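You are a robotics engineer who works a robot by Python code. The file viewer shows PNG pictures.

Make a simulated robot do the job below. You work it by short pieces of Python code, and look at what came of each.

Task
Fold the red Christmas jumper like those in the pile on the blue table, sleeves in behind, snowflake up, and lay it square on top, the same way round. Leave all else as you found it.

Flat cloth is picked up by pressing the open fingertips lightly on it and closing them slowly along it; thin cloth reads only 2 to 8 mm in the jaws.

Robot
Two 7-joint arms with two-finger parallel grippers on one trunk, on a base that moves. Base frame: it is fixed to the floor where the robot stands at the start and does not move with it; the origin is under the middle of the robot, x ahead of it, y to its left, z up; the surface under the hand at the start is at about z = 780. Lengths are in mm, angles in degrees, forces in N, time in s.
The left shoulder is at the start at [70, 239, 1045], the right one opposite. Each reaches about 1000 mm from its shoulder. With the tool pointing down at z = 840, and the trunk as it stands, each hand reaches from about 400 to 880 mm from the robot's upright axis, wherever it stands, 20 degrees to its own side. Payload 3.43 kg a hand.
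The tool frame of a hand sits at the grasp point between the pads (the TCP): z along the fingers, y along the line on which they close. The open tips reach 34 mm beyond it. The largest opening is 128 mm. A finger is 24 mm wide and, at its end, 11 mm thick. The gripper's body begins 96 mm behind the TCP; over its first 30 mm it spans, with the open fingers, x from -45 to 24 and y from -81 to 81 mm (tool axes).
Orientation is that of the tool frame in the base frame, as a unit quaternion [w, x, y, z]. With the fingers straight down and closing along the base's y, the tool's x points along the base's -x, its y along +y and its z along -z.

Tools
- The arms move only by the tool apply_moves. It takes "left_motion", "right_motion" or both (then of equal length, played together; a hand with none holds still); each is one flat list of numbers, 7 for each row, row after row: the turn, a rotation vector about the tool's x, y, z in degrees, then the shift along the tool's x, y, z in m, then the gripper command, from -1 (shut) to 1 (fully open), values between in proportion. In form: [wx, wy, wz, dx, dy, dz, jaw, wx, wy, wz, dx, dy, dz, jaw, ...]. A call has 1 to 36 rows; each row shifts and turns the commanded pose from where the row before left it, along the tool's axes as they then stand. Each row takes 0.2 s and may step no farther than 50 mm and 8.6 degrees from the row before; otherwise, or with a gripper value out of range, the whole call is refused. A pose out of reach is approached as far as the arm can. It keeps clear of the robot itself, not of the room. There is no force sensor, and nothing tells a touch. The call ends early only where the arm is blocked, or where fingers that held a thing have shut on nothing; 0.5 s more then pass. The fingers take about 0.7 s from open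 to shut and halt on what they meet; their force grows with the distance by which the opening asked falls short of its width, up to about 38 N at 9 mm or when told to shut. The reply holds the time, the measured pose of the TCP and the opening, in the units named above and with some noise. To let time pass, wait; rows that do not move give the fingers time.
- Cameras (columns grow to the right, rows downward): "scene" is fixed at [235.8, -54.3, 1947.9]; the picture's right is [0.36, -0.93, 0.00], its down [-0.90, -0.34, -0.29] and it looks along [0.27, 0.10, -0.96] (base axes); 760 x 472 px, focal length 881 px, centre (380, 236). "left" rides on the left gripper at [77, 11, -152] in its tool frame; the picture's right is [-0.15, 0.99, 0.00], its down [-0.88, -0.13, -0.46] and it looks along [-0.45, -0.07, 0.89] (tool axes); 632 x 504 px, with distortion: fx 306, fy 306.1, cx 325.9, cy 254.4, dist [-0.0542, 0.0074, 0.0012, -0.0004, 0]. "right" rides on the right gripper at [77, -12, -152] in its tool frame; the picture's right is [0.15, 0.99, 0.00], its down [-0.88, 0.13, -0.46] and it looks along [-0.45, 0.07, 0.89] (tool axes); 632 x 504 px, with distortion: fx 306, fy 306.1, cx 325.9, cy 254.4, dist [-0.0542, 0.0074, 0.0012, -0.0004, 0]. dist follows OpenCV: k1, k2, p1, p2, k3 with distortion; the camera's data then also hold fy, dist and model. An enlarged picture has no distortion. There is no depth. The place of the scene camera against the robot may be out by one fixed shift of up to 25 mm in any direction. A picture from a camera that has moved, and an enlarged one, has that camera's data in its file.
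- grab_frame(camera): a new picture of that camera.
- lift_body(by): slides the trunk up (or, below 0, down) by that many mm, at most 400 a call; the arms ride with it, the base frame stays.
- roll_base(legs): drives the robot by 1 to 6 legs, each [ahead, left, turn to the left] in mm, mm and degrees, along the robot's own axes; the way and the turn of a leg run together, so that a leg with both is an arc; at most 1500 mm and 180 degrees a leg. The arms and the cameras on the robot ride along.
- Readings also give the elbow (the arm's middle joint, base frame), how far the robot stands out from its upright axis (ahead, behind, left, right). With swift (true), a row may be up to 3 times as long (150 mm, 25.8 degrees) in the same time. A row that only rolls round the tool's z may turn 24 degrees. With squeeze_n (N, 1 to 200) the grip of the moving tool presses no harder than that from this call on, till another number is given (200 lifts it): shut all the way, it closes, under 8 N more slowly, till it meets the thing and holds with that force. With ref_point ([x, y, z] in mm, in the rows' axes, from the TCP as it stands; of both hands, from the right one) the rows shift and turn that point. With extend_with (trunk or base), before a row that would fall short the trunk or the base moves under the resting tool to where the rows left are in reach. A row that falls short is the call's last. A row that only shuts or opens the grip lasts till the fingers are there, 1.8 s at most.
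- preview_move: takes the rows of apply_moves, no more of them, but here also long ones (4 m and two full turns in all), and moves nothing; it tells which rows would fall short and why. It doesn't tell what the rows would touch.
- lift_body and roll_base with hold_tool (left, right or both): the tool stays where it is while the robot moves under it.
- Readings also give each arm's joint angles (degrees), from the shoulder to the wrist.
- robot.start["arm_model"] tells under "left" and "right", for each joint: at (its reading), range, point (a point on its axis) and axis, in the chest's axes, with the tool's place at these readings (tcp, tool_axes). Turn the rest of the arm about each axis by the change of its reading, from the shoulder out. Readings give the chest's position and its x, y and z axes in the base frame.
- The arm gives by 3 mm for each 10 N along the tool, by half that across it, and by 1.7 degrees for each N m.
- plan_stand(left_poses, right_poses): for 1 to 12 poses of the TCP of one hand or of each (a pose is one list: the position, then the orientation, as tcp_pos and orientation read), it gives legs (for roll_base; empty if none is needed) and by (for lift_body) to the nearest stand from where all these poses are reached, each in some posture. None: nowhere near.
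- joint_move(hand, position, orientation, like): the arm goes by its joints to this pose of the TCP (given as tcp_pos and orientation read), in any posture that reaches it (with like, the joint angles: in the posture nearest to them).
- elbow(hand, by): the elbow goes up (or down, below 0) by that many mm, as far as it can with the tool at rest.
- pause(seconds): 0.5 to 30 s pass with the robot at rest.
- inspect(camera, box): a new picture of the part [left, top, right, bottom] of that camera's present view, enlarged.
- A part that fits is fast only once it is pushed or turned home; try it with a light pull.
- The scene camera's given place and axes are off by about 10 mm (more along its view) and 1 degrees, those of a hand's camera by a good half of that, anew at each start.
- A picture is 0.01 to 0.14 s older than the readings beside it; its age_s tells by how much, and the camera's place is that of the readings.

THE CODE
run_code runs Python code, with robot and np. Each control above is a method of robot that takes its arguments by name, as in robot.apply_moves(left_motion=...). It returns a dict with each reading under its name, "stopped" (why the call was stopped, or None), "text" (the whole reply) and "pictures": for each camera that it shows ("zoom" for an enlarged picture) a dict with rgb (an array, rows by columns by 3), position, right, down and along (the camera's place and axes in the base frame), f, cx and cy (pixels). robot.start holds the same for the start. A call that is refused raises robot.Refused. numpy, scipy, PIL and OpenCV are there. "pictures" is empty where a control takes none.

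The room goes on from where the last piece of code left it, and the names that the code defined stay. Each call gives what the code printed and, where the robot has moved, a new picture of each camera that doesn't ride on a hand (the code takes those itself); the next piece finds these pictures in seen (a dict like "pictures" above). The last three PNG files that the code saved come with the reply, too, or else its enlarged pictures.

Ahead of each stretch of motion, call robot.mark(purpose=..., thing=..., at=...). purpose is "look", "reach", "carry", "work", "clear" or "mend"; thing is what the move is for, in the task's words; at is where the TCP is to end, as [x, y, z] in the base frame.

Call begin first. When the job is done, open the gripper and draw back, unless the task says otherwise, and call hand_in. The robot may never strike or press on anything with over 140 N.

Request:
begin()

```text
The code runs in /workdir/runs/start0.
t: 0.0
left_tcp_pos: [596.9, 386.4, 947.9]
left_orientation: [-0.001, 0.0, 1.0, -0.001]
left_grip_width: 128.0
left_joint angles: [109.7, 56.4, -96.4, 96.9, 101.9, -98.5, 40.7]
left_elbow: [320.0, 578.0, 1130.0]
right_tcp_pos: [643.9, -167.7, 995.8]
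right_orientation: [0.0, 0.001, 1.0, 0.0]
right_grip_width: 128.0
right_joint angles: [112.1, 30.5, -95.9, 86.8, -71.5, 96.3, -123.6]
right_elbow: [428.0, -429.0, 1186.0]
trunk travel left (down, up): [-525.0, 415.0]
robot x, y, heading: [-0.6, 1.4, -0.2]
stands out: [700.0, 300.0, 660.0, 500.0]
chest position: [4.5, 0.9, 1044.2]
chest axes: [[1.0, 0.0, -0.0043], [0.0, 1.0, -0.0008], [0.0043, 0.0008, 1.0]]
at 0 s; pictures: scene
```

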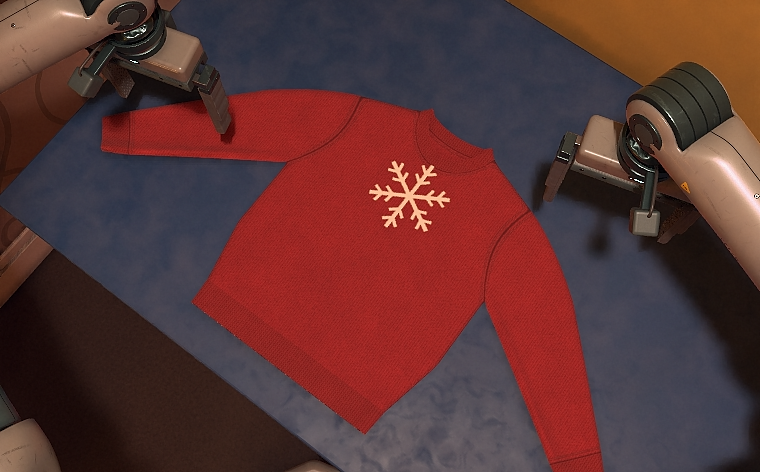

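```python
from PIL import Image
import pprint
def save(p,name):
    Image.fromarray(p['rgb']).save(name)
s=robot.start
print(s.keys())
print({k:v for k,v in s['pictures']['scene'].items() if k!='rgb'})
pprint.pprint(s['arm_model'])
L=robot.grab_frame(camera='left'); R=robot.grab_frame(camera='right')
print(L['text']); 
print({k:v for k,v in L['pictures']['left'].items() if k!='rgb'})
print({k:v for k,v in R['pictures']['right'].items() if k!='rgb'})
save(L['pictures']['left'],'l0.png'); save(R['pictures']['right'],'r0.png')
```

```text
dict_keys(['stopped', 'text', 't', 'left_tcp_pos', 'left_orientation', 'left_grip_width', 'left_joint angles', 'left_elbow', 'right_tcp_pos', 'right_orientation', 'right_grip_width', 'right_joint angles', 'right_elbow', 'trunk travel left (down, up)', 'robot x, y, heading', 'stands out', 'chest position', 'chest axes', 'pictures', 'arm_model'])
{'position': array([ 235.8,  -54.3, 1947.9]), 'right': array([ 0.3562, -0.9344,  0.    ]), 'down': array([-0.8953, -0.3413, -0.2863]), 'along': array([ 0.2675,  0.102 , -0.9581]), 'f': 880.8, 'cx': 380.0, 'cy': 236.0, 'age_s': 0.046}
{'left': {'at': [109.65, 56.38, -96.41, 96.86, 101.91, -98.46, 40.73],
          'axis': [[0.0, -1.0, -0.0008],
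                   [-0.3403, -0.0008, 0.9403],
                   [-0.5206, -0.8326, -0.1891],
                   [0.2508, 0.0626, -0.966],
                   [-0.7481, 0.6458, -0.1524],
                   [-0.6529, -0.7574, -0.0049],
                   [-0.0073, -0.0002, 1.0]],
          'point': [[65.5, 162.4, 0.8],
                    [65.5, 238.6, 0.8],
                    [132.4, 345.6, 25.1],
                    [315.2, 577.3, 87.6],
                    [415.8, 532.6, 110.8],
                    [587.0, 384.8, 145.7],
                    [587.4, 384.8, 90.7]],
          'range': [[-66.0, 170.0],
                    [-23.0, 147.0],
                    [-147.0, 147.0],
                    [2.0, 144.0],
                    [-164.0, 164.0],
                    [-115.0, 115.0],
                    [-172.0, 172.0]],
          'slides': [False, False, False, False, False, False, False],
          'tcp': [588.7, 384.8, -90.3],
          'tool_axes': [[-1.0, 0.0005, -0.0073],
                        [0.0005, 1.0, 0.0002],
                        [0.0073, 0.0002, -1.0]]},
 'right': {'at': [112.07, 30.54, -95.86, 86.82, -71.48, 96.33, -123.57],
           'axis': [[0.0, -1.0, -0.0008],
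                    [0.3798, 0.0008, -0.9251],
                    [0.7968, -0.5083, 0.3267],
                    [-0.3298, 0.0871, 0.94],
                    [0.5497, 0.8273, 0.1162],
                    [-0.8325, 0.554, -0.0056],
                    [0.008, 0.0018, -1.0]],
           'point': [[65.5, -164.1, 0.5],
                     [65.5, -240.3, 0.5],
                     [167.9, -305.6, 42.4],
                     [423.4, -430.1, 143.6],
                     [507.6, -359.1, 166.6],
                     [633.4, -169.8, 193.2],
                     [633.9, -169.7, 138.2]],
           'range': [[-66.0, 170.0],
                     [-23.0, 147.0],
                     [-147.0, 147.0],
                     [2.0, 144.0],
                     [-164.0, 164.0],
                     [-115.0, 115.0],
                     [-172.0, 172.0]],
           'slides': [False, False, False, False, False, False, False],
           'tcp': [635.3, -169.3, -42.8],
           'tool_axes': [[-1.0, 0.0012, -0.008],
                         [0.0012, 1.0, 0.0018],
                         [0.008, 0.0018, -1.0]]}}
taken
{'position': array([ 519.6,  397.6, 1100. ]), 'right': array([ 0.1465,  0.9893, -0.0013]), 'down': array([ 0.8818, -0.13  ,  0.4533]), 'along': array([ 0.4483, -0.0676, -0.8913]), 'f': 306.0, 'cx': 325.9, 'cy': 254.4, 'fy': 306.1, 'dist': array([-0.0542,  0.0074,  0.0012, -0.0004,  0.    ]), 'model': 'radial', 'age_s': 0.023}
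{'position': array([ 567.2, -178.2, 1148.5]), 'right': array([-1.453e-01,  9.894e-01,  9.000e-04]), 'down': array([0.8816, 0.1291, 0.4541]), 'along': array([ 0.4491,  0.0668, -0.891 ]), 'f': 306.0, 'cx': 325.9, 'cy': 254.4, 'fy': 306.1, 'dist': array([-0.0542,  0.0074,  0.0012, -0.0004,  0.    ]), 'model': 'radial', 'age_s': 0.025}
at 0 s; pictures: l0.png, r0.png
```

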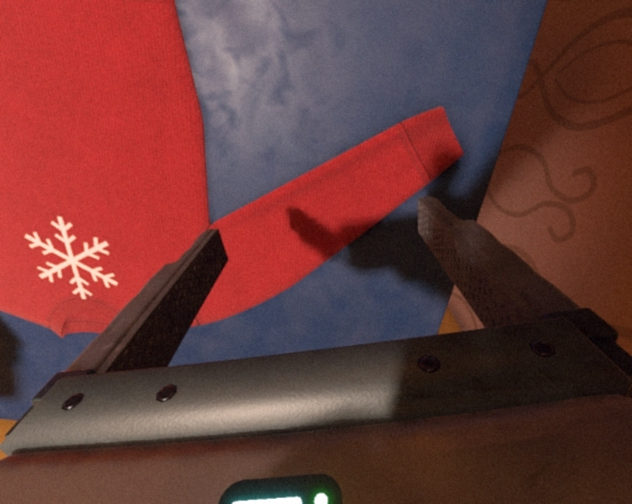

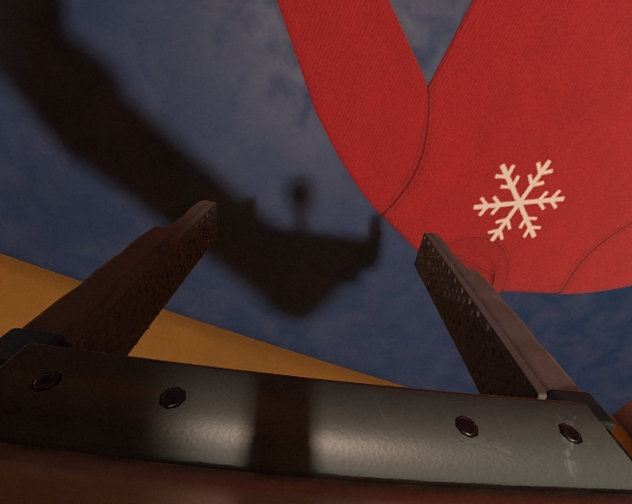

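```python
import cv2
def ray(p,u,v):
    if 'dist' in p and p.get('dist') is not None:
        K=np.array([[p['f'],0,p['cx']],[0,p.get('fy',p['f']),p['cy']],[0,0,1]])
        x,y=cv2.undistortPoints(np.array([[[u,v]]],float),K,np.array(p['dist']))[0,0]
    else:
        x=(u-p['cx'])/p['f']; y=(v-p['cy'])/p['f']
    d=np.array(p['along'])+x*np.array(p['right'])+y*np.array(p['down'])
    return d
def onz(p,u,v,z=780):
    d=ray(p,u,v); o=np.array(p['position'])
    return o+d*(z-o[2])/d[2]
def proj(p,P):
    P=np.asarray(P,float)-np.array(p['position'])
    x=P@np.array(p['right']); y=P@np.array(p['down']); z=P@np.array(p['along'])
    zz=np.where(z>1,z,np.nan)
    x=x/zz;y=y/zz
    if p.get('dist') is not None:
        k1,k2,p1,p2,k3=p['dist']; r2=x*x+y*y
        f=1+k1*r2+k2*r2*r2+k3*r2**3
        x,y=x*f+2*p1*x*y+p2*(r2+2*x*x), y*f+p1*(r2+2*y*y)+2*p2*x*y
    return np.stack([x*p['f']+p['cx'],y*p.get('fy',p['f'])+p['cy']],-1)
def ortho(p,xr=(100,1100),yr=(-900,700),z=780,s=0.75,grid=100,name=None):
    # picture up = +x, picture left = +y
    xs=np.arange(xr[1],xr[0],-1/s); ys=np.arange(yr[1],yr[0],-1/s)
    X,Y=np.meshgrid(xs,ys,indexing='ij')
    uv=proj(p,np.stack([X,Y,np.full_like(X,z)],-1))
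    uv=np.nan_to_num(uv,nan=-10).astype(np.float32)
    im=cv2.remap(np.ascontiguousarray(p['rgb']),uv[...,0],uv[...,1],cv2.INTER_LINEAR)
    if grid:
        ov=im.copy()
        for x in range(int(np.ceil(xr[0]/grid))*grid,xr[1]+1,grid):
            r=int(round((xr[1]-x)*s)); cv2.line(ov,(0,r),(im.shape[1],r),(255,255,255),1)
        for y in range(int(np.ceil(yr[0]/grid))*grid,yr[1]+1,grid):
            c=int(round((yr[1]-y)*s)); cv2.line(ov,(c,0),(c,im.shape[0]),(255,255,255),1)
        im=cv2.addWeighted(ov,0.25,im,0.75,0)
        for x in range(int(np.ceil(xr[0]/grid))*grid,xr[1]+1,grid):
            r=int(round((xr[1]-x)*s)); cv2.putText(im,str(x),(2,r-2),0,0.4,(255,255,0),1)
        for y in range(int(np.ceil(yr[0]/grid))*grid,yr[1]+1,grid):
            c=int(round((yr[1]-y)*s)); cv2.putText(im,str(y),(c+2,12),0,0.4,(0,255,255),1)
    if name: Image.fromarray(im).save(name)
    return im
S0=s['pictures']['scene']
ortho(S0,name='o0.png');
ortho(R['pictures']['right'],name='o1.png');
ortho(L['pictures']['left'],name='o2.png');
```

```text
at 0 s; pictures: o0.png, o1.png, o2.png
```

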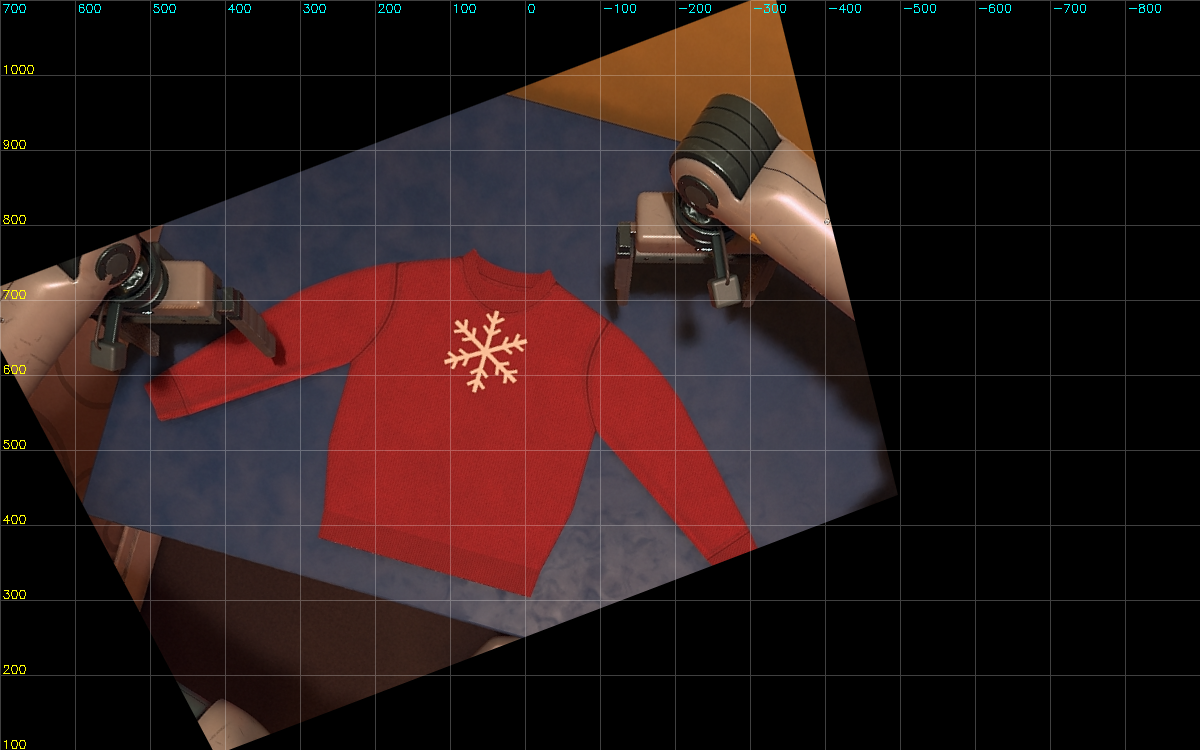

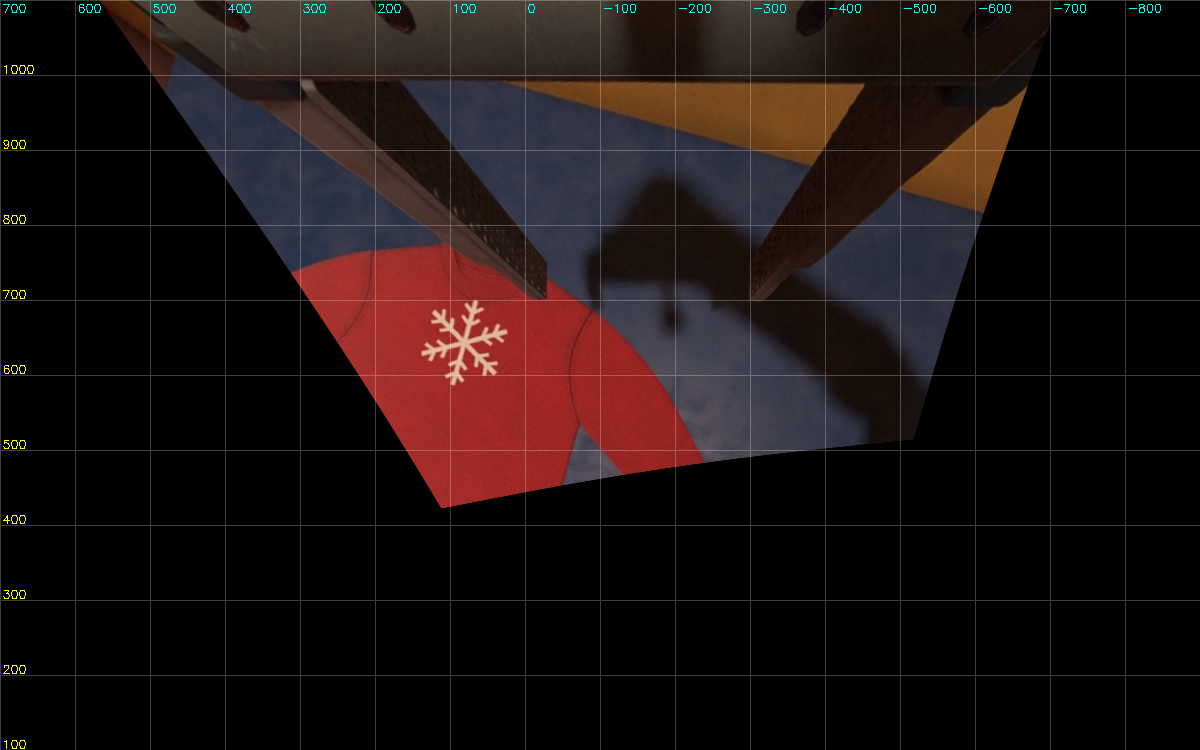

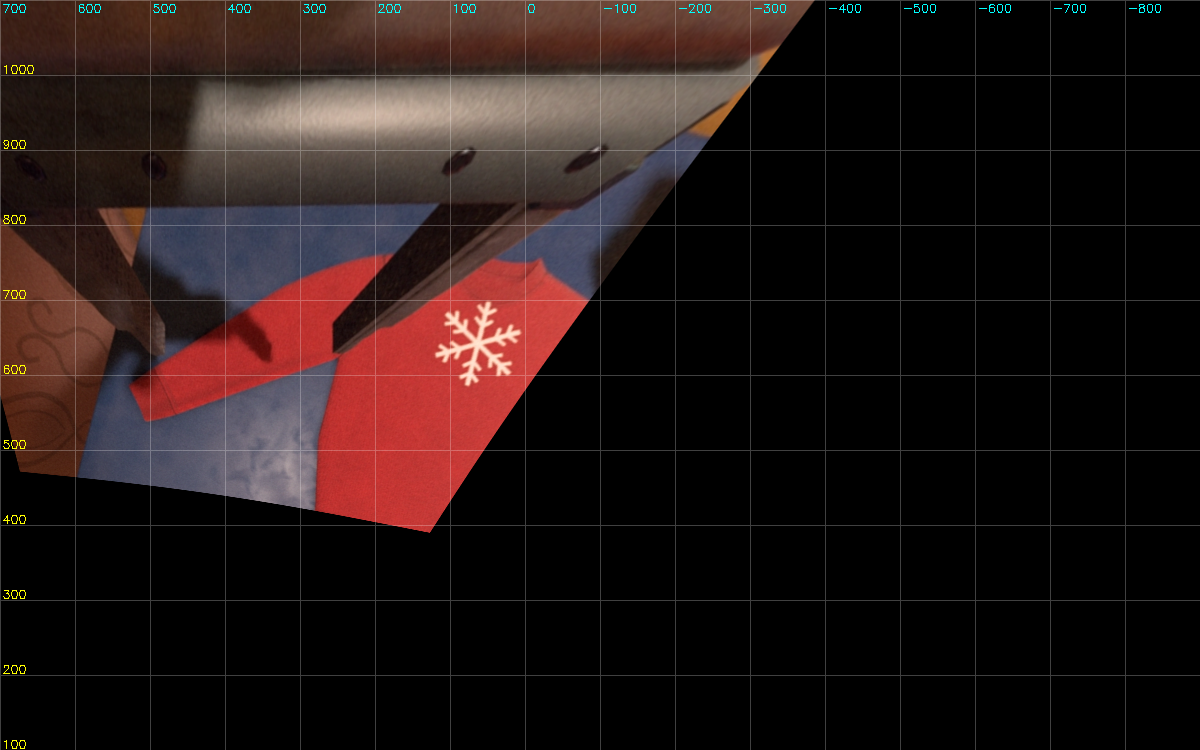

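```python
z1=robot.inspect(camera='scene',box=[380,80,560,200])
z2=robot.inspect(camera='scene',box=[170,250,400,450])
z3=robot.inspect(camera='scene',box=[80,70,320,200])
print(z1['text'])
print({k:(v if k!='rgb' else v.shape) for k,v in z1['pictures']['zoom'].items()})
```

```text
3.93 times; it has an f, cx and cy of its own
{'position': array([ 235.8,  -54.3, 1947.9]), 'right': array([ 0.3562, -0.9344,  0.    ]), 'down': array([-0.8953, -0.3413, -0.2863]), 'along': array([ 0.2675,  0.102 , -0.9581]), 'f': 3464.3, 'cx': 26.0, 'cy': 613.6, 'age_s': 0.046, 'rgb': (472, 760, 3)}
at 0 s; pictures: 004_zoom.png, 005_zoom.png, 006_zoom.png
```

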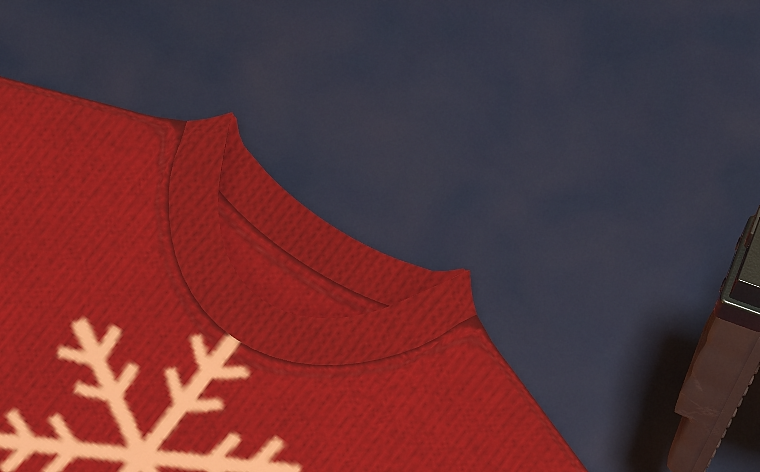

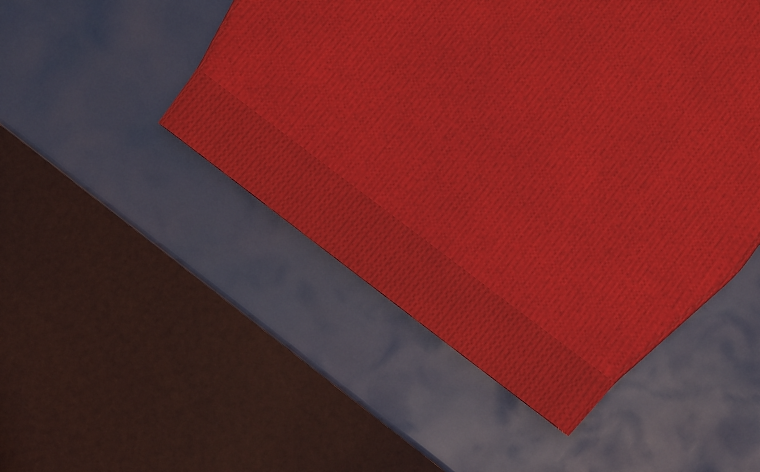

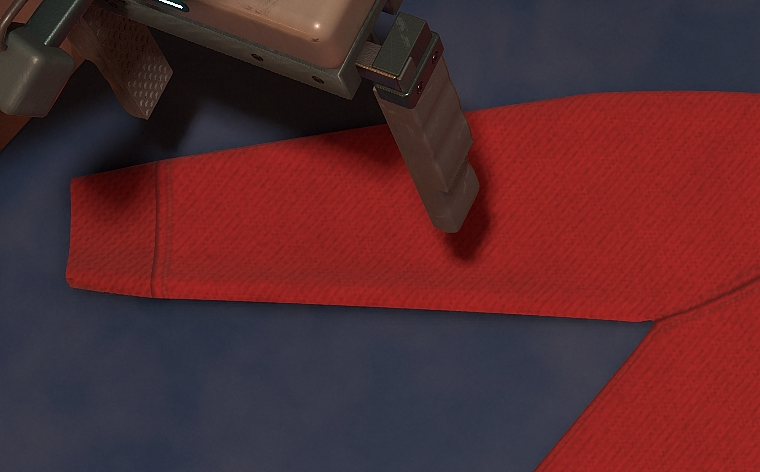

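```python
from scipy.spatial.transform import Rotation as Rot, Slerp
def q2R(q): return Rot.from_quat([q[1],q[2],q[3],q[0]])
def R2q(r):
    x,y,z,w=r.as_quat(); return [w,x,y,z]
DOWN=q2R([0,0,1,0])
def Rz(a): return Rot.from_euler('z',a,degrees=True)
def Rax(ax,a):
    ax=np.array(ax,float); return Rot.from_rotvec(ax/np.linalg.norm(ax)*np.radians(a))
state={'last':s}
cmd={h:[np.array(s[h+'_tcp_pos'],float),q2R(s[h+'_orientation']),1.0] for h in('left','right')}
def sync(r,hands=('left','right')):
    for h in hands:
        cmd[h][0]=np.array(r[h+'_tcp_pos'],float); cmd[h][1]=q2R(r[h+'_orientation'])
def rows_from(start,poses):
    p0,r0=start[0],start[1]; out=[]
    for p,r,j in poses:
        w=(r0.inv()*r).as_rotvec(degrees=True); d=r0.inv().apply(np.array(p)-p0)/1000
        out+= [float(x) for x in list(w)+list(d)+[j]]
        p0,r0=np.array(p,float),r
    return out
def ease(t): return t*t*(3-2*t)
def seg(a,b,n=None,step=40,ang=7,smooth=False):
    pa,ra,ja=a; pb,rb,jb=b; pa=np.array(pa,float); pb=np.array(pb,float)
    k=1.5 if smooth else 1
    if n is None:
        n=int(max(1,np.ceil(k*np.linalg.norm(pb-pa)/step),np.ceil(k*np.degrees((ra.inv()*rb).magnitude())/ang)))
    sl=Slerp([0,1],Rot.concatenate([ra,rb])); out=[]
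    for i in range(1,n+1):
        t=i/n; t=ease(t) if smooth else t
        out.append((pa+(pb-pa)*t,sl(t),ja+(jb-ja)*t))
    return out
def show(r):
    for h in('left','right'):
        print(h,r[h+'_tcp_pos'],r[h+'_orientation'],'w',r[h+'_grip_width'],'J',r[h+'_joint angles'],'elb',r[h+'_elbow'])
    print('t',r['t'],'stopped',r['stopped'],'base',r['robot x, y, heading'],'chest',r['chest position'])
def preview(left=None,right=None):
    kw={}
    if left: kw['left_motion']=rows_from(cmd['left'],left)
    if right: kw['right_motion']=rows_from(cmd['right'],right)
    r=robot.preview_move(**kw); print(r['text']); return r
def play(left=None,right=None,quiet=False,**extra):
    n=len(left or right)
    if left and right: assert len(left)==len(right)
    r=None
    for i in range(0,n,36):
        kw=dict(extra)
        if left: kw['left_motion']=rows_from(cmd['left'],left[i:i+36])
        if right: kw['right_motion']=rows_from(cmd['right'],right[i:i+36])
        r=robot.apply_moves(**kw); state['last']=r
        if left: e=left[i:i+36][-1]; cmd['left']=[np.array(e[0],float),e[1],e[2]]
        if right: e=right[i:i+36][-1]; cmd['right']=[np.array(e[0],float),e[1],e[2]]
        if r['stopped']:
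            print('STOPPED',r['text']); sync(r,[h for h,m in(('left',left),('right',right)) if m]); break
    if not quiet: show(r)
    return r
Rl=Rax([1,0,0],-25)*Rz(-15)*DOWN
print(Rl.as_matrix().round(2))
path=seg(cmd['right'],([520,-420,1100],Rl,1.0),smooth=True,step=48,ang=8)
print(len(path))
preview(right=path);
```

```text
[[-0.97  0.26 -0.  ]
 [ 0.23  0.88 -0.42]
 [-0.11 -0.41 -0.91]]
10
every row is in reach
at 0 s; pictures: scene
```

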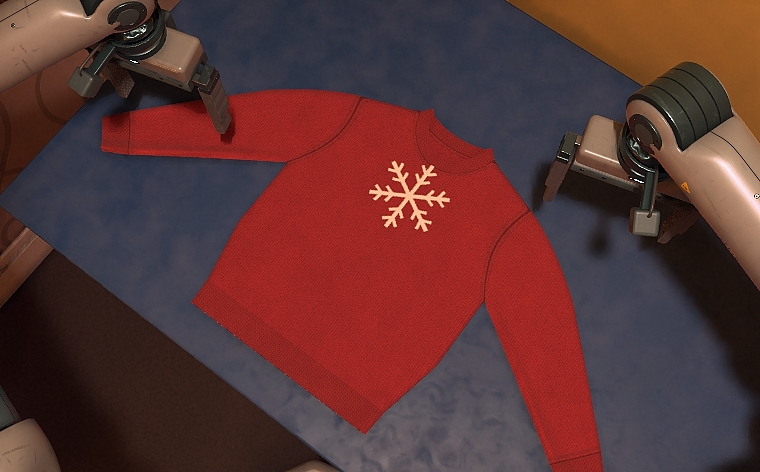

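```python
Rl=Rz(-15)*Rax([1,0,0],-25)*Rax([0,1,0],10)*DOWN
print(Rl.as_matrix().round(2))
tgt=[450,-430,1080]
path=seg(cmd['right'],(tgt,Rl,1.0),smooth=True,step=48,ang=8)
pr=preview(right=path)
if 'every row is in reach' in pr['text']:
    robot.mark(purpose='look',thing='the pile on the blue table',at=tgt)
    play(right=path)
    R1=robot.grab_frame(camera='right')['pictures']['right']; save(R1,'r1.png')
    ortho(R1,xr=(0,1000),yr=(-1400,200),name='o1.png');
```

```text
[[-0.93  0.23 -0.28]
 [ 0.33  0.88 -0.36]
 [ 0.16 -0.42 -0.89]]
every row is in reach
left [597.2, 385.7, 948.0] [-0.001, 0.0, 1.0, -0.001] w 128.0 J [109.5, 56.3, -96.4, 96.6, 101.9, -98.4, 40.6] elb [321.0, 578.0, 1130.0]
right [449.0, -430.7, 1080.3] [-0.112, 0.146, 0.962, -0.202] w 128.0 J [147.9, 50.5, -131.3, 106.4, -61.2, 115.3, -121.2] elb [243.0, -554.0, 1280.0]
t 3.6 stopped None base [-0.6, 1.4, -0.2] chest [3.7, 0.1, 1044.5]
at 4 s; pictures: scene, r1.png, o1.png
```

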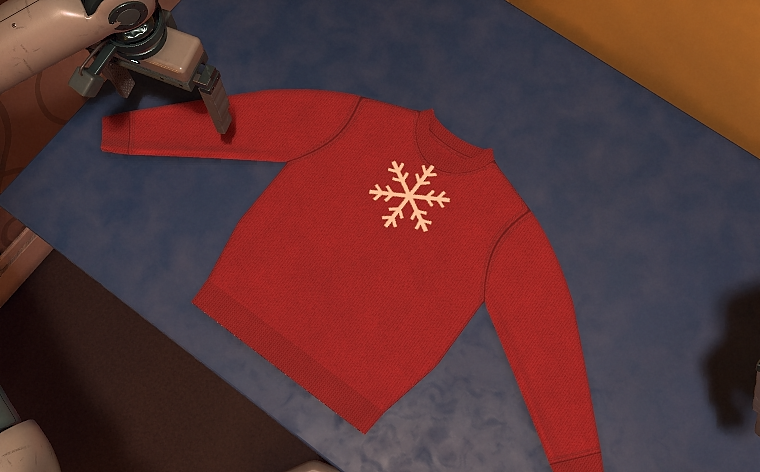

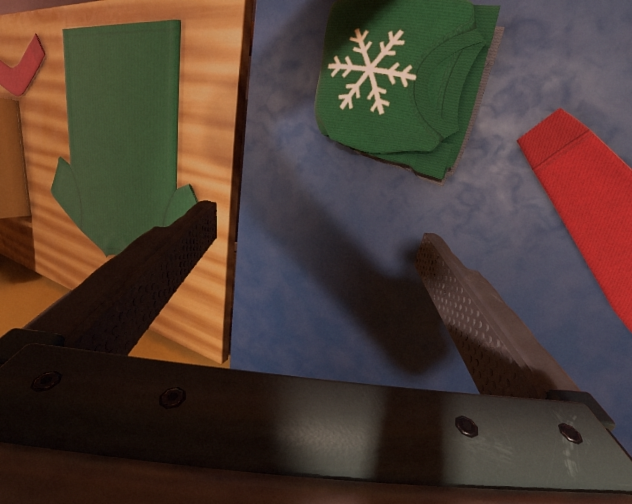

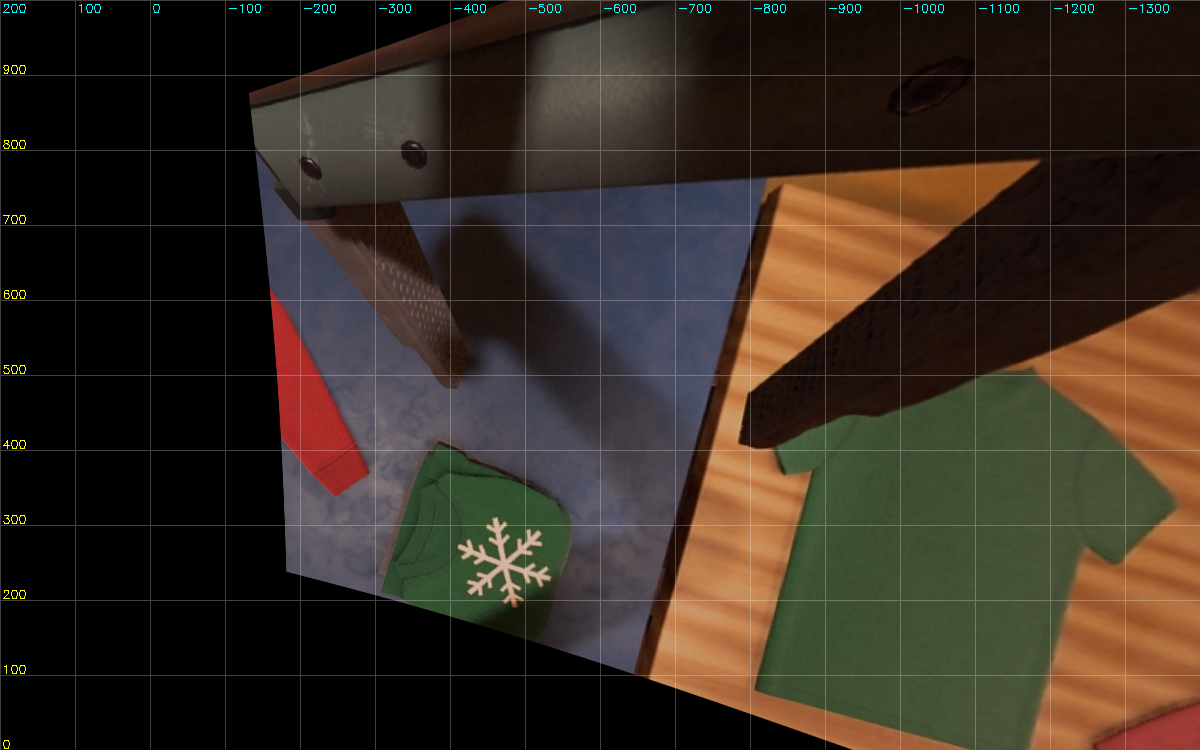

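```python
zp=robot.inspect(camera='right',box=[290,0,530,200])['pictures']['zoom']
zp2=robot.inspect(camera='right',box=[300,90,480,200])['pictures']['zoom']
zp3=robot.inspect(camera='right',box=[410,0,530,190])['pictures']['zoom']
```

```text
at 4 s; pictures: 013_zoom.png, 014_zoom.png, 015_zoom.png
```

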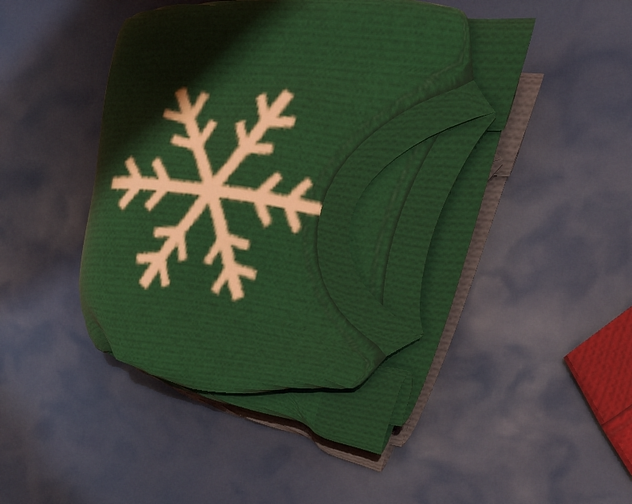

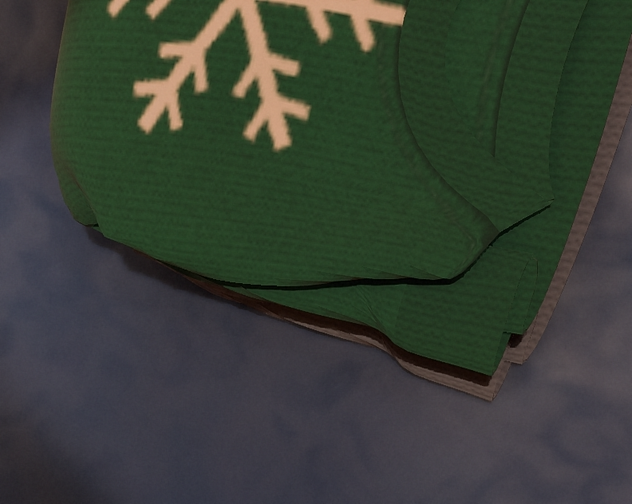

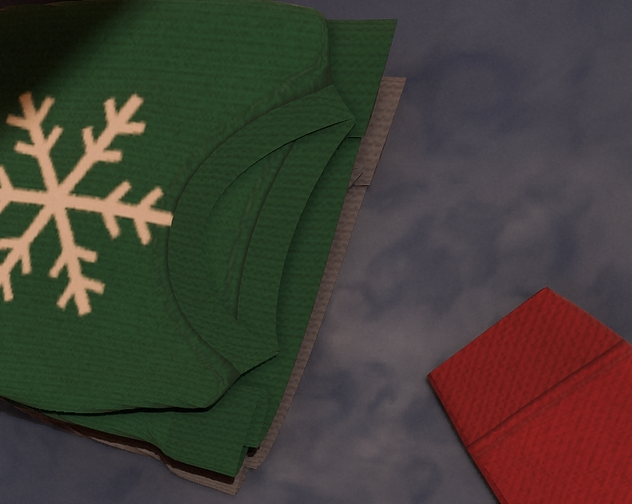

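```python
import time
import os; print(os.cpu_count())
L0=L['pictures']['left']; R0=R['pictures']['right']
S1=seen['scene']
def flake(p,box=None):
    im=p['rgb'].astype(float)
    m=((im[...,1]>120)&(im[...,0]>170)).astype(np.uint8)
    if box is not None:
        mm=np.zeros_like(m); mm[box[1]:box[3],box[0]:box[2]]=1; m*=mm
    n,lab,st,ce=cv2.connectedComponentsWithStats(m)
    k=1+np.argmax(st[1:,4]); vs,us=np.nonzero(lab==k)
    return us,vs
def flake3(p,box,z):
    us,vs=flake(p,box)
    P=np.array([onz(p,u,v,z)[:2] for u,v in zip(us,vs)])
    c=P.mean(0); d=P-c; r=np.hypot(*d.T); th=np.arctan2(d[:,1],d[:,0])
    a=np.degrees(np.angle((r**4*np.exp(6j*th)).sum())/6)
    return c.round(1), round(np.sqrt((r**2).mean()),2), round(np.percentile(r,99.5),1), round(a,1)
for z in(780,785,790):
    print(z,'S',flake3(S1,[360,150,460,240],z),'L',flake3(L0,[10,200,130,310],z),'R',flake3(R0,[460,150,580,250],z))
for z in(810,820,830,840):
    print(z,'pile',flake3(zp,[90,70,340,320],z))
ortho(S1,xr=(250,850),yr=(-350,600),s=1.3,grid=50,z=784,name='o0.png');
ortho(zp,xr=(130,450),yr=(-600,-200),s=2.5,grid=50,z=825,name='o1.png');
```

```text
2
780 S (array([631.4,  53. ]), np.float64(35.71), np.float64(56.2), np.float64(-15.7)) L (array([640.4,  63.8]), np.float64(36.89), np.float64(58.5), np.float64(-14.3)) R (array([641.5,  80.8]), np.float64(36.72), np.float64(58.6), np.float64(-15.4))
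785 S (array([629.7,  52.5]), np.float64(35.55), np.float64(56.0), np.float64(-15.7)) L (array([638.5,  69. ]), np.float64(36.31), np.float64(57.6), np.float64(-14.3)) R (array([640.5,  77.3]), np.float64(36.22), np.float64(57.8), np.float64(-15.4))
790 S (array([628. ,  52.1]), np.float64(35.4), np.float64(55.8), np.float64(-15.7)) L (array([636.6,  74.3]), np.float64(35.74), np.float64(56.7), np.float64(-14.3)) R (array([639.5,  73.7]), np.float64(35.72), np.float64(57.0), np.float64(-15.4))
810 pile (array([ 261.7, -462.1]), np.float64(36.1), np.float64(59.0), np.float64(10.7))
820 pile (array([ 265.3, -459.7]), np.float64(35.25), np.float64(57.6), np.float64(10.7))
830 pile (array([ 269. , -457.3]), np.float64(34.4), np.float64(56.2), np.float64(10.7))
840 pile (array([ 272.6, -454.9]), np.float64(33.54), np.float64(54.9), np.float64(10.7))
at 4 s; pictures: o0.png, o1.png
```

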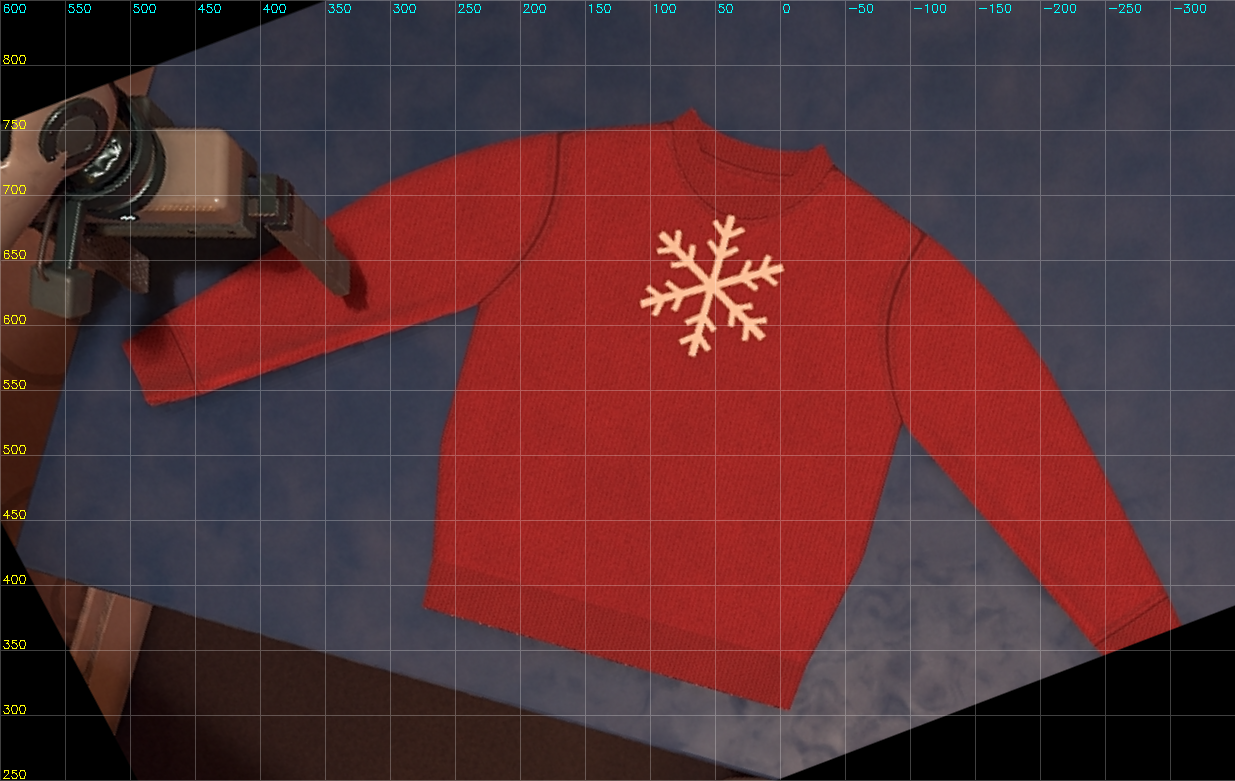

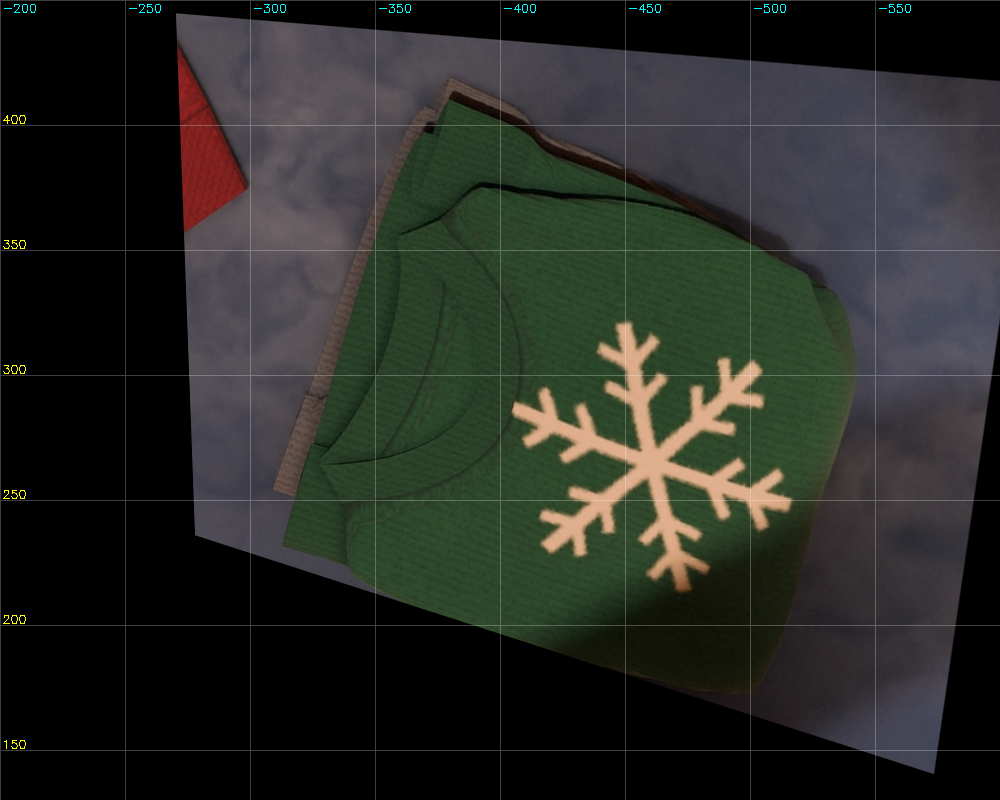

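```python
from scipy.optimize import least_squares
AM=s['arm_model']
def fk(h,q,chest=(4.5,0.9,1044.2),head=0.0,cax=None):
    m=AM[h]; Rm=np.eye(3); t=np.zeros(3); pts=[]
    for i in range(7):
        ax=np.array(m['axis'][i]); p=np.array(m['point'][i])
        pts.append(Rm@p+t)
        Ri=Rot.from_rotvec(ax/np.linalg.norm(ax)*np.radians(q[i]-m['at'][i])).as_matrix()
        t=Rm@(p-Ri@p)+t; Rm=Rm@Ri
    tcp=Rm@np.array(m['tcp'])+t; A=Rm@np.array(m['tool_axes']).T
    C=Rz(head).as_matrix()@np.array(s['chest axes']).T if cax is None else np.array(cax).T
    c=np.array(chest)
    return C@tcp+c, Rot.from_matrix(C@A), [C@p+c for p in pts]
def ik(h,pos,R_,q0,w=0.02,**kw):
    rg=np.array(AM[h]['range']); q0=np.clip(np.array(q0,float),rg[:,0]+2.1,rg[:,1]-2.1)
    def f(q):
        p,r,_=fk(h,q,**kw)
        return np.r_[p-pos,(R_.inv()*r).as_rotvec(degrees=True)*4,w*(q-q0)]
    o=least_squares(f,q0,bounds=(rg[:,0]+2,rg[:,1]-2))
    return o.x,np.linalg.norm(o.fun[:6])
r=state['last']
for h in('left','right'):
    p,R_,pts=fk(h,r[h+'_joint angles'],chest=r['chest position'],cax=r['chest axes']); print(h,p.round(1),r[h+'_tcp_pos'],np.round(R2q(R_),3),pts[3].round())
# fingertips in scene picture
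for h,sg in(('left',-1),('right',1)):
    p=np.array(s[h+'_tcp_pos']); 
    for dx in(-12,12):
        for dy in(64,75):
            print(h,dx,dy,proj(S0,p+[dx,sg*dy,-34]).round(1), proj(S0,p+[dx-9,sg*dy-22,-34]).round(1))
a=cv2.resize(S0['rgb'][100:150,195:255],None,fx=10,fy=10,interpolation=cv2.INTER_CUBIC)
b=cv2.resize(S0['rgb'][165:215,525:585],None,fx=10,fy=10,interpolation=cv2.INTER_CUBIC)
Image.fromarray(np.clip(np.hstack([a,b]).astype(float)*2,0,255).astype(np.uint8)).save('t.png')
```

```text
left [593.2 385.1 951.2] [597.2, 385.7, 948.0] [ 0.001 -0.     1.    -0.001] [ 320.  577. 1130.]
right [ 444.3 -431.7 1081.9] [449.0, -430.7, 1080.3] [-0.11   0.147  0.962 -0.203] [ 242. -555. 1280.]
left -12 64 [201.4 122.2] [214.3 133.9]
left -12 75 [209.3 125. ] [222.2 136.8]
left 12 64 [209.1 106. ] [221.9 117.7]
left 12 75 [216.9 108.8] [229.8 120.5]
right -12 64 [537.7 189.3] [553.1 202.3]
right -12 75 [528.9 186.2] [544.2 199.1]
right 12 64 [543.9 171.6] [559.2 184.4]
right 12 75 [535.1 168.5] [550.4 181.3]
at 4 s; pictures: t.png
```

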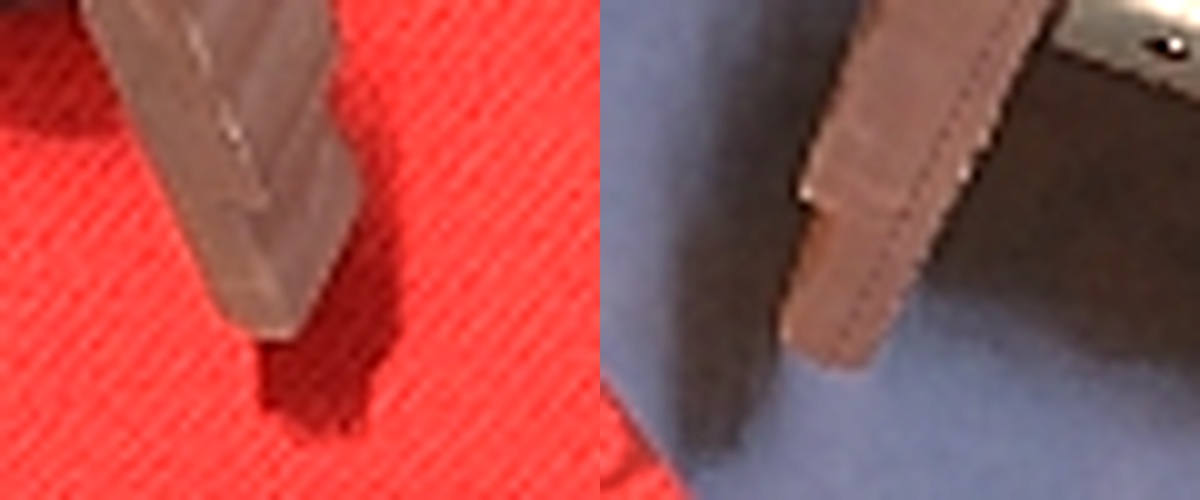

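```python
SOFF=np.array([6.5,21,8.])
def sc(p):
    q=dict(p); q['position']=np.array([235.8,-54.3,1947.9])+SOFF; return q
print(flake3(sc(S1),[360,150,460,240],786))
EZ=np.array([0,0,1.])
def dirs(psi):
    c,s_=np.cos(np.radians(psi)),np.sin(np.radians(psi)); return np.array([c,s_,0]),np.array([-s_,c,0])
def toolR(xhead):
    # tool straight down, its x axis (camera side) heading xhead
    return Rz(xhead-180)*DOWN
def handR(psi,sg,back=0,roll=0,tilt=0):
    # camera outward (sg=+1 left); back: outward side turned toward psi; roll: wrist leans outward; tilt: fingers point toward psi
    eb,ea=dirs(psi)
    return Rax(ea,-tilt)*Rax(eb,-sg*roll)*toolR(psi+sg*(90-back))
def pair(tip,psi,half,**kw):
    eb,ea=dirs(psi); out=[]
    for sg in(1,-1):
        R_=handR(psi,sg,**kw); t=np.array(tip,float)+sg*half*ea
        out.append((t-R_.apply([0,0,34]),R_))
    return out
def check(name,pp,qs,**kw):
    res=[]
    for h,(p,R_),q0 in zip(('left','right'),pp,qs):
        q,e=ik(h,p,R_,q0,**kw); res.append(q); pts=fk(h,q,**kw)[2]
        print(name,h,p.round(),'err',round(e,1),q.round(),'elb',pts[3].round(),'wr',pts[5].round())
    return res
print(handR(0,1,roll=15,tilt=30).as_matrix().round(2))
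for lift in(0,150):
    ch=(4.5,0.9,1044.2+lift); print('lift',lift)
    qs=[np.array(s['left_joint angles']),np.array([112,30,-96,87,108,-96,-20.])]
    qs=check('grasp',pair([712,55,782],-15.7,88,back=-15),qs,chest=ch)
    qs=check('top',pair([790,150,1225],30,88,back=20,roll=15,tilt=45),qs,chest=ch)
    qs=check('mid',pair([620,50,1000],30,88,back=20,roll=15,tilt=25),qs,chest=ch)
    qs=check('end',pair([450,-50,790],30,88,back=10,roll=5,tilt=5),qs,chest=ch)
```

```text
(array([638.6,  74.2]), np.float64(35.77), np.float64(56.3), np.float64(-15.7))
[[ 0.13  0.87  0.48]
 [ 0.97 -0.   -0.26]
 [-0.22  0.5  -0.84]]
lift 0
grasp left [736. 140. 816.] err 0.0 [ 94.  21. -96.  68.  95. -87. -44.] elb [ 481.  362. 1068.] wr [ 736.  140. 1052.]
grasp right [688. -30. 816.] err 0.0 [  97.   13. -102.   74.  100.  -82.    0.] elb [ 492. -302. 1092.] wr [ 688.  -30. 1052.]
top left [ 721.  222. 1248.] err 0.0 [126.  33. -88.  86.  77. -91. -35.] elb [ 375.  445. 1267.] wr [ 551.  195. 1409.]
top right [ 818.   55. 1248.] err 0.1 [ 117.    2.  -78.   32.  107.  -74. -110.] elb [ 450. -219. 1243.] wr [ 709.  -79. 1409.]
mid left [ 560.  127. 1030.] err 0.0 [117.  36. -90. 122.  88. -89.   3.] elb [ 396.  465. 1209.] wr [ 446.  132. 1236.]
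mid right [ 656.  -41. 1030.] err 0.0 [108.  30. -88.  94. 105. -71. -78.] elb [ 436. -427. 1168.] wr [ 604. -142. 1236.]
end left [402.  27. 824.] err 0.0 [ 99.  20. -96. 134.  86. -83.  45.] elb [ 480.  353. 1103.] wr [ 374.   35. 1058.]
end right [ 493. -130.  824.] err 0.0 [ 101.   39. -102.  124.   93.  -74.  -46.] elb [ 417. -486. 1105.] wr [ 486. -158. 1058.]
lift 150
grasp left [736. 140. 816.] err 0.0 [  83.   19. -101.   63.   90.  -75.  -46.] elb [ 482.  346. 1138.] wr [ 736.  140. 1052.]
grasp right [688. -30. 816.] err 0.0 [  85.   11. -106.   69.   91.  -73.   -0.] elb [ 495. -289. 1150.] wr [ 688.  -30. 1052.]
top left [ 721.  222. 1248.] err 0.0 [114.  39. -90. 104.  67. -87. -23.] elb [ 393.  484. 1338.] wr [ 551.  195. 1409.]
top right [ 818.   55. 1248.] err 0.0 [104.  13. -80.  61.  96. -61. -96.] elb [ 481. -304. 1302.] wr [ 709.  -79. 1409.]
mid left [ 560.  127. 1030.] err 0.0 [ 99.  37. -93. 130.  68. -88.  11.] elb [ 429.  469. 1247.] wr [ 446.  132. 1236.]
mid right [ 656.  -41. 1030.] err 0.0 [ 95.  32. -90. 100.  91. -63. -75.] elb [ 448. -442. 1225.] wr [ 604. -142. 1236.]
end left [402.  27. 824.] err 0.0 [  75.   20. -100.  130.   62.  -89.   41.] elb [ 466.  359. 1080.] wr [ 374.   35. 1058.]
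end right [ 493. -130.  824.] err 0.0 [  82.   38. -103.  120.   74.  -71.  -46.] elb [ 421. -480. 1138.] wr [ 486. -158. 1058.]
at 4 s; pictures: none, as the robot has not moved
```

```python
def J(w): return 2*w/128-1
gp=pair([712,55,846],-15.7,88,back=-15)
robot.mark(purpose='reach',thing="the red jumper's shoulders",at=[float(x) for x in gp[1][0]])
pre=gp[1][0]+[-15,-25,90]
r=robot.joint_move(hand='right',position=[float(x) for x in pre],orientation=[float(x) for x in R2q(gp[1][1])],like=[103,18,-102,78,105,-88,-2])
state['last']=r; show(r); sync(r,['right'])
Ra=robot.grab_frame(camera='right')['pictures']['right']
pl=seg(cmd['left'],(gp[0][0],gp[0][1],J(54)),smooth=True,step=48,ang=8.4)
prr=seg(cmd['right'],(gp[1][0],gp[1][1],J(54)),n=len(pl),smooth=True)
print(len(pl)); pv=preview(pl,prr)
if 'every row is in reach' in pv['text']:
    play(pl,prr)
    L2=robot.grab_frame(camera='left')['pictures']['left']; R2=robot.grab_frame(camera='right')['pictures']['right']
    save(L2,'l.png'); save(R2,'r.png')
```

```text
left [597.2, 386.5, 947.8] [-0.001, 0.0, 1.0, -0.001] w 128.0 J [109.6, 56.3, -96.4, 96.8, 102.0, -98.5, 40.7] elb [320.0, 578.0, 1130.1]
right [673.1, -55.0, 969.8] [-0.001, -0.495, 0.869, 0.0] w 128.0 J [109.0, 16.2, -96.3, 75.6, 107.7, -93.6, -0.2] elb [469.0, -328.0, 1178.0]
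t 11.2 stopped None base [-0.6, 1.4, -0.2] chest [4.7, 1.3, 1044.2]
17
every row is in reach
left [735.2, 138.8, 880.7] [0.002, 0.711, 0.703, 0.002] w 54.1 J [98.1, 21.2, -92.8, 68.7, 96.6, -92.4, -43.2] elb [477.0, 364.0, 1101.0]
right [688.1, -29.5, 880.3] [-0.001, -0.495, 0.869, 0.0] w 53.7 J [102.2, 13.0, -99.2, 74.2, 102.9, -87.1, 0.7] elb [486.0, -305.0, 1129.0]
t 15.9 stopped None base [-0.6, 1.4, -0.2] chest [5.5, 0.4, 1044.1]
at 16 s; pictures: scene, l.png, r.png
```

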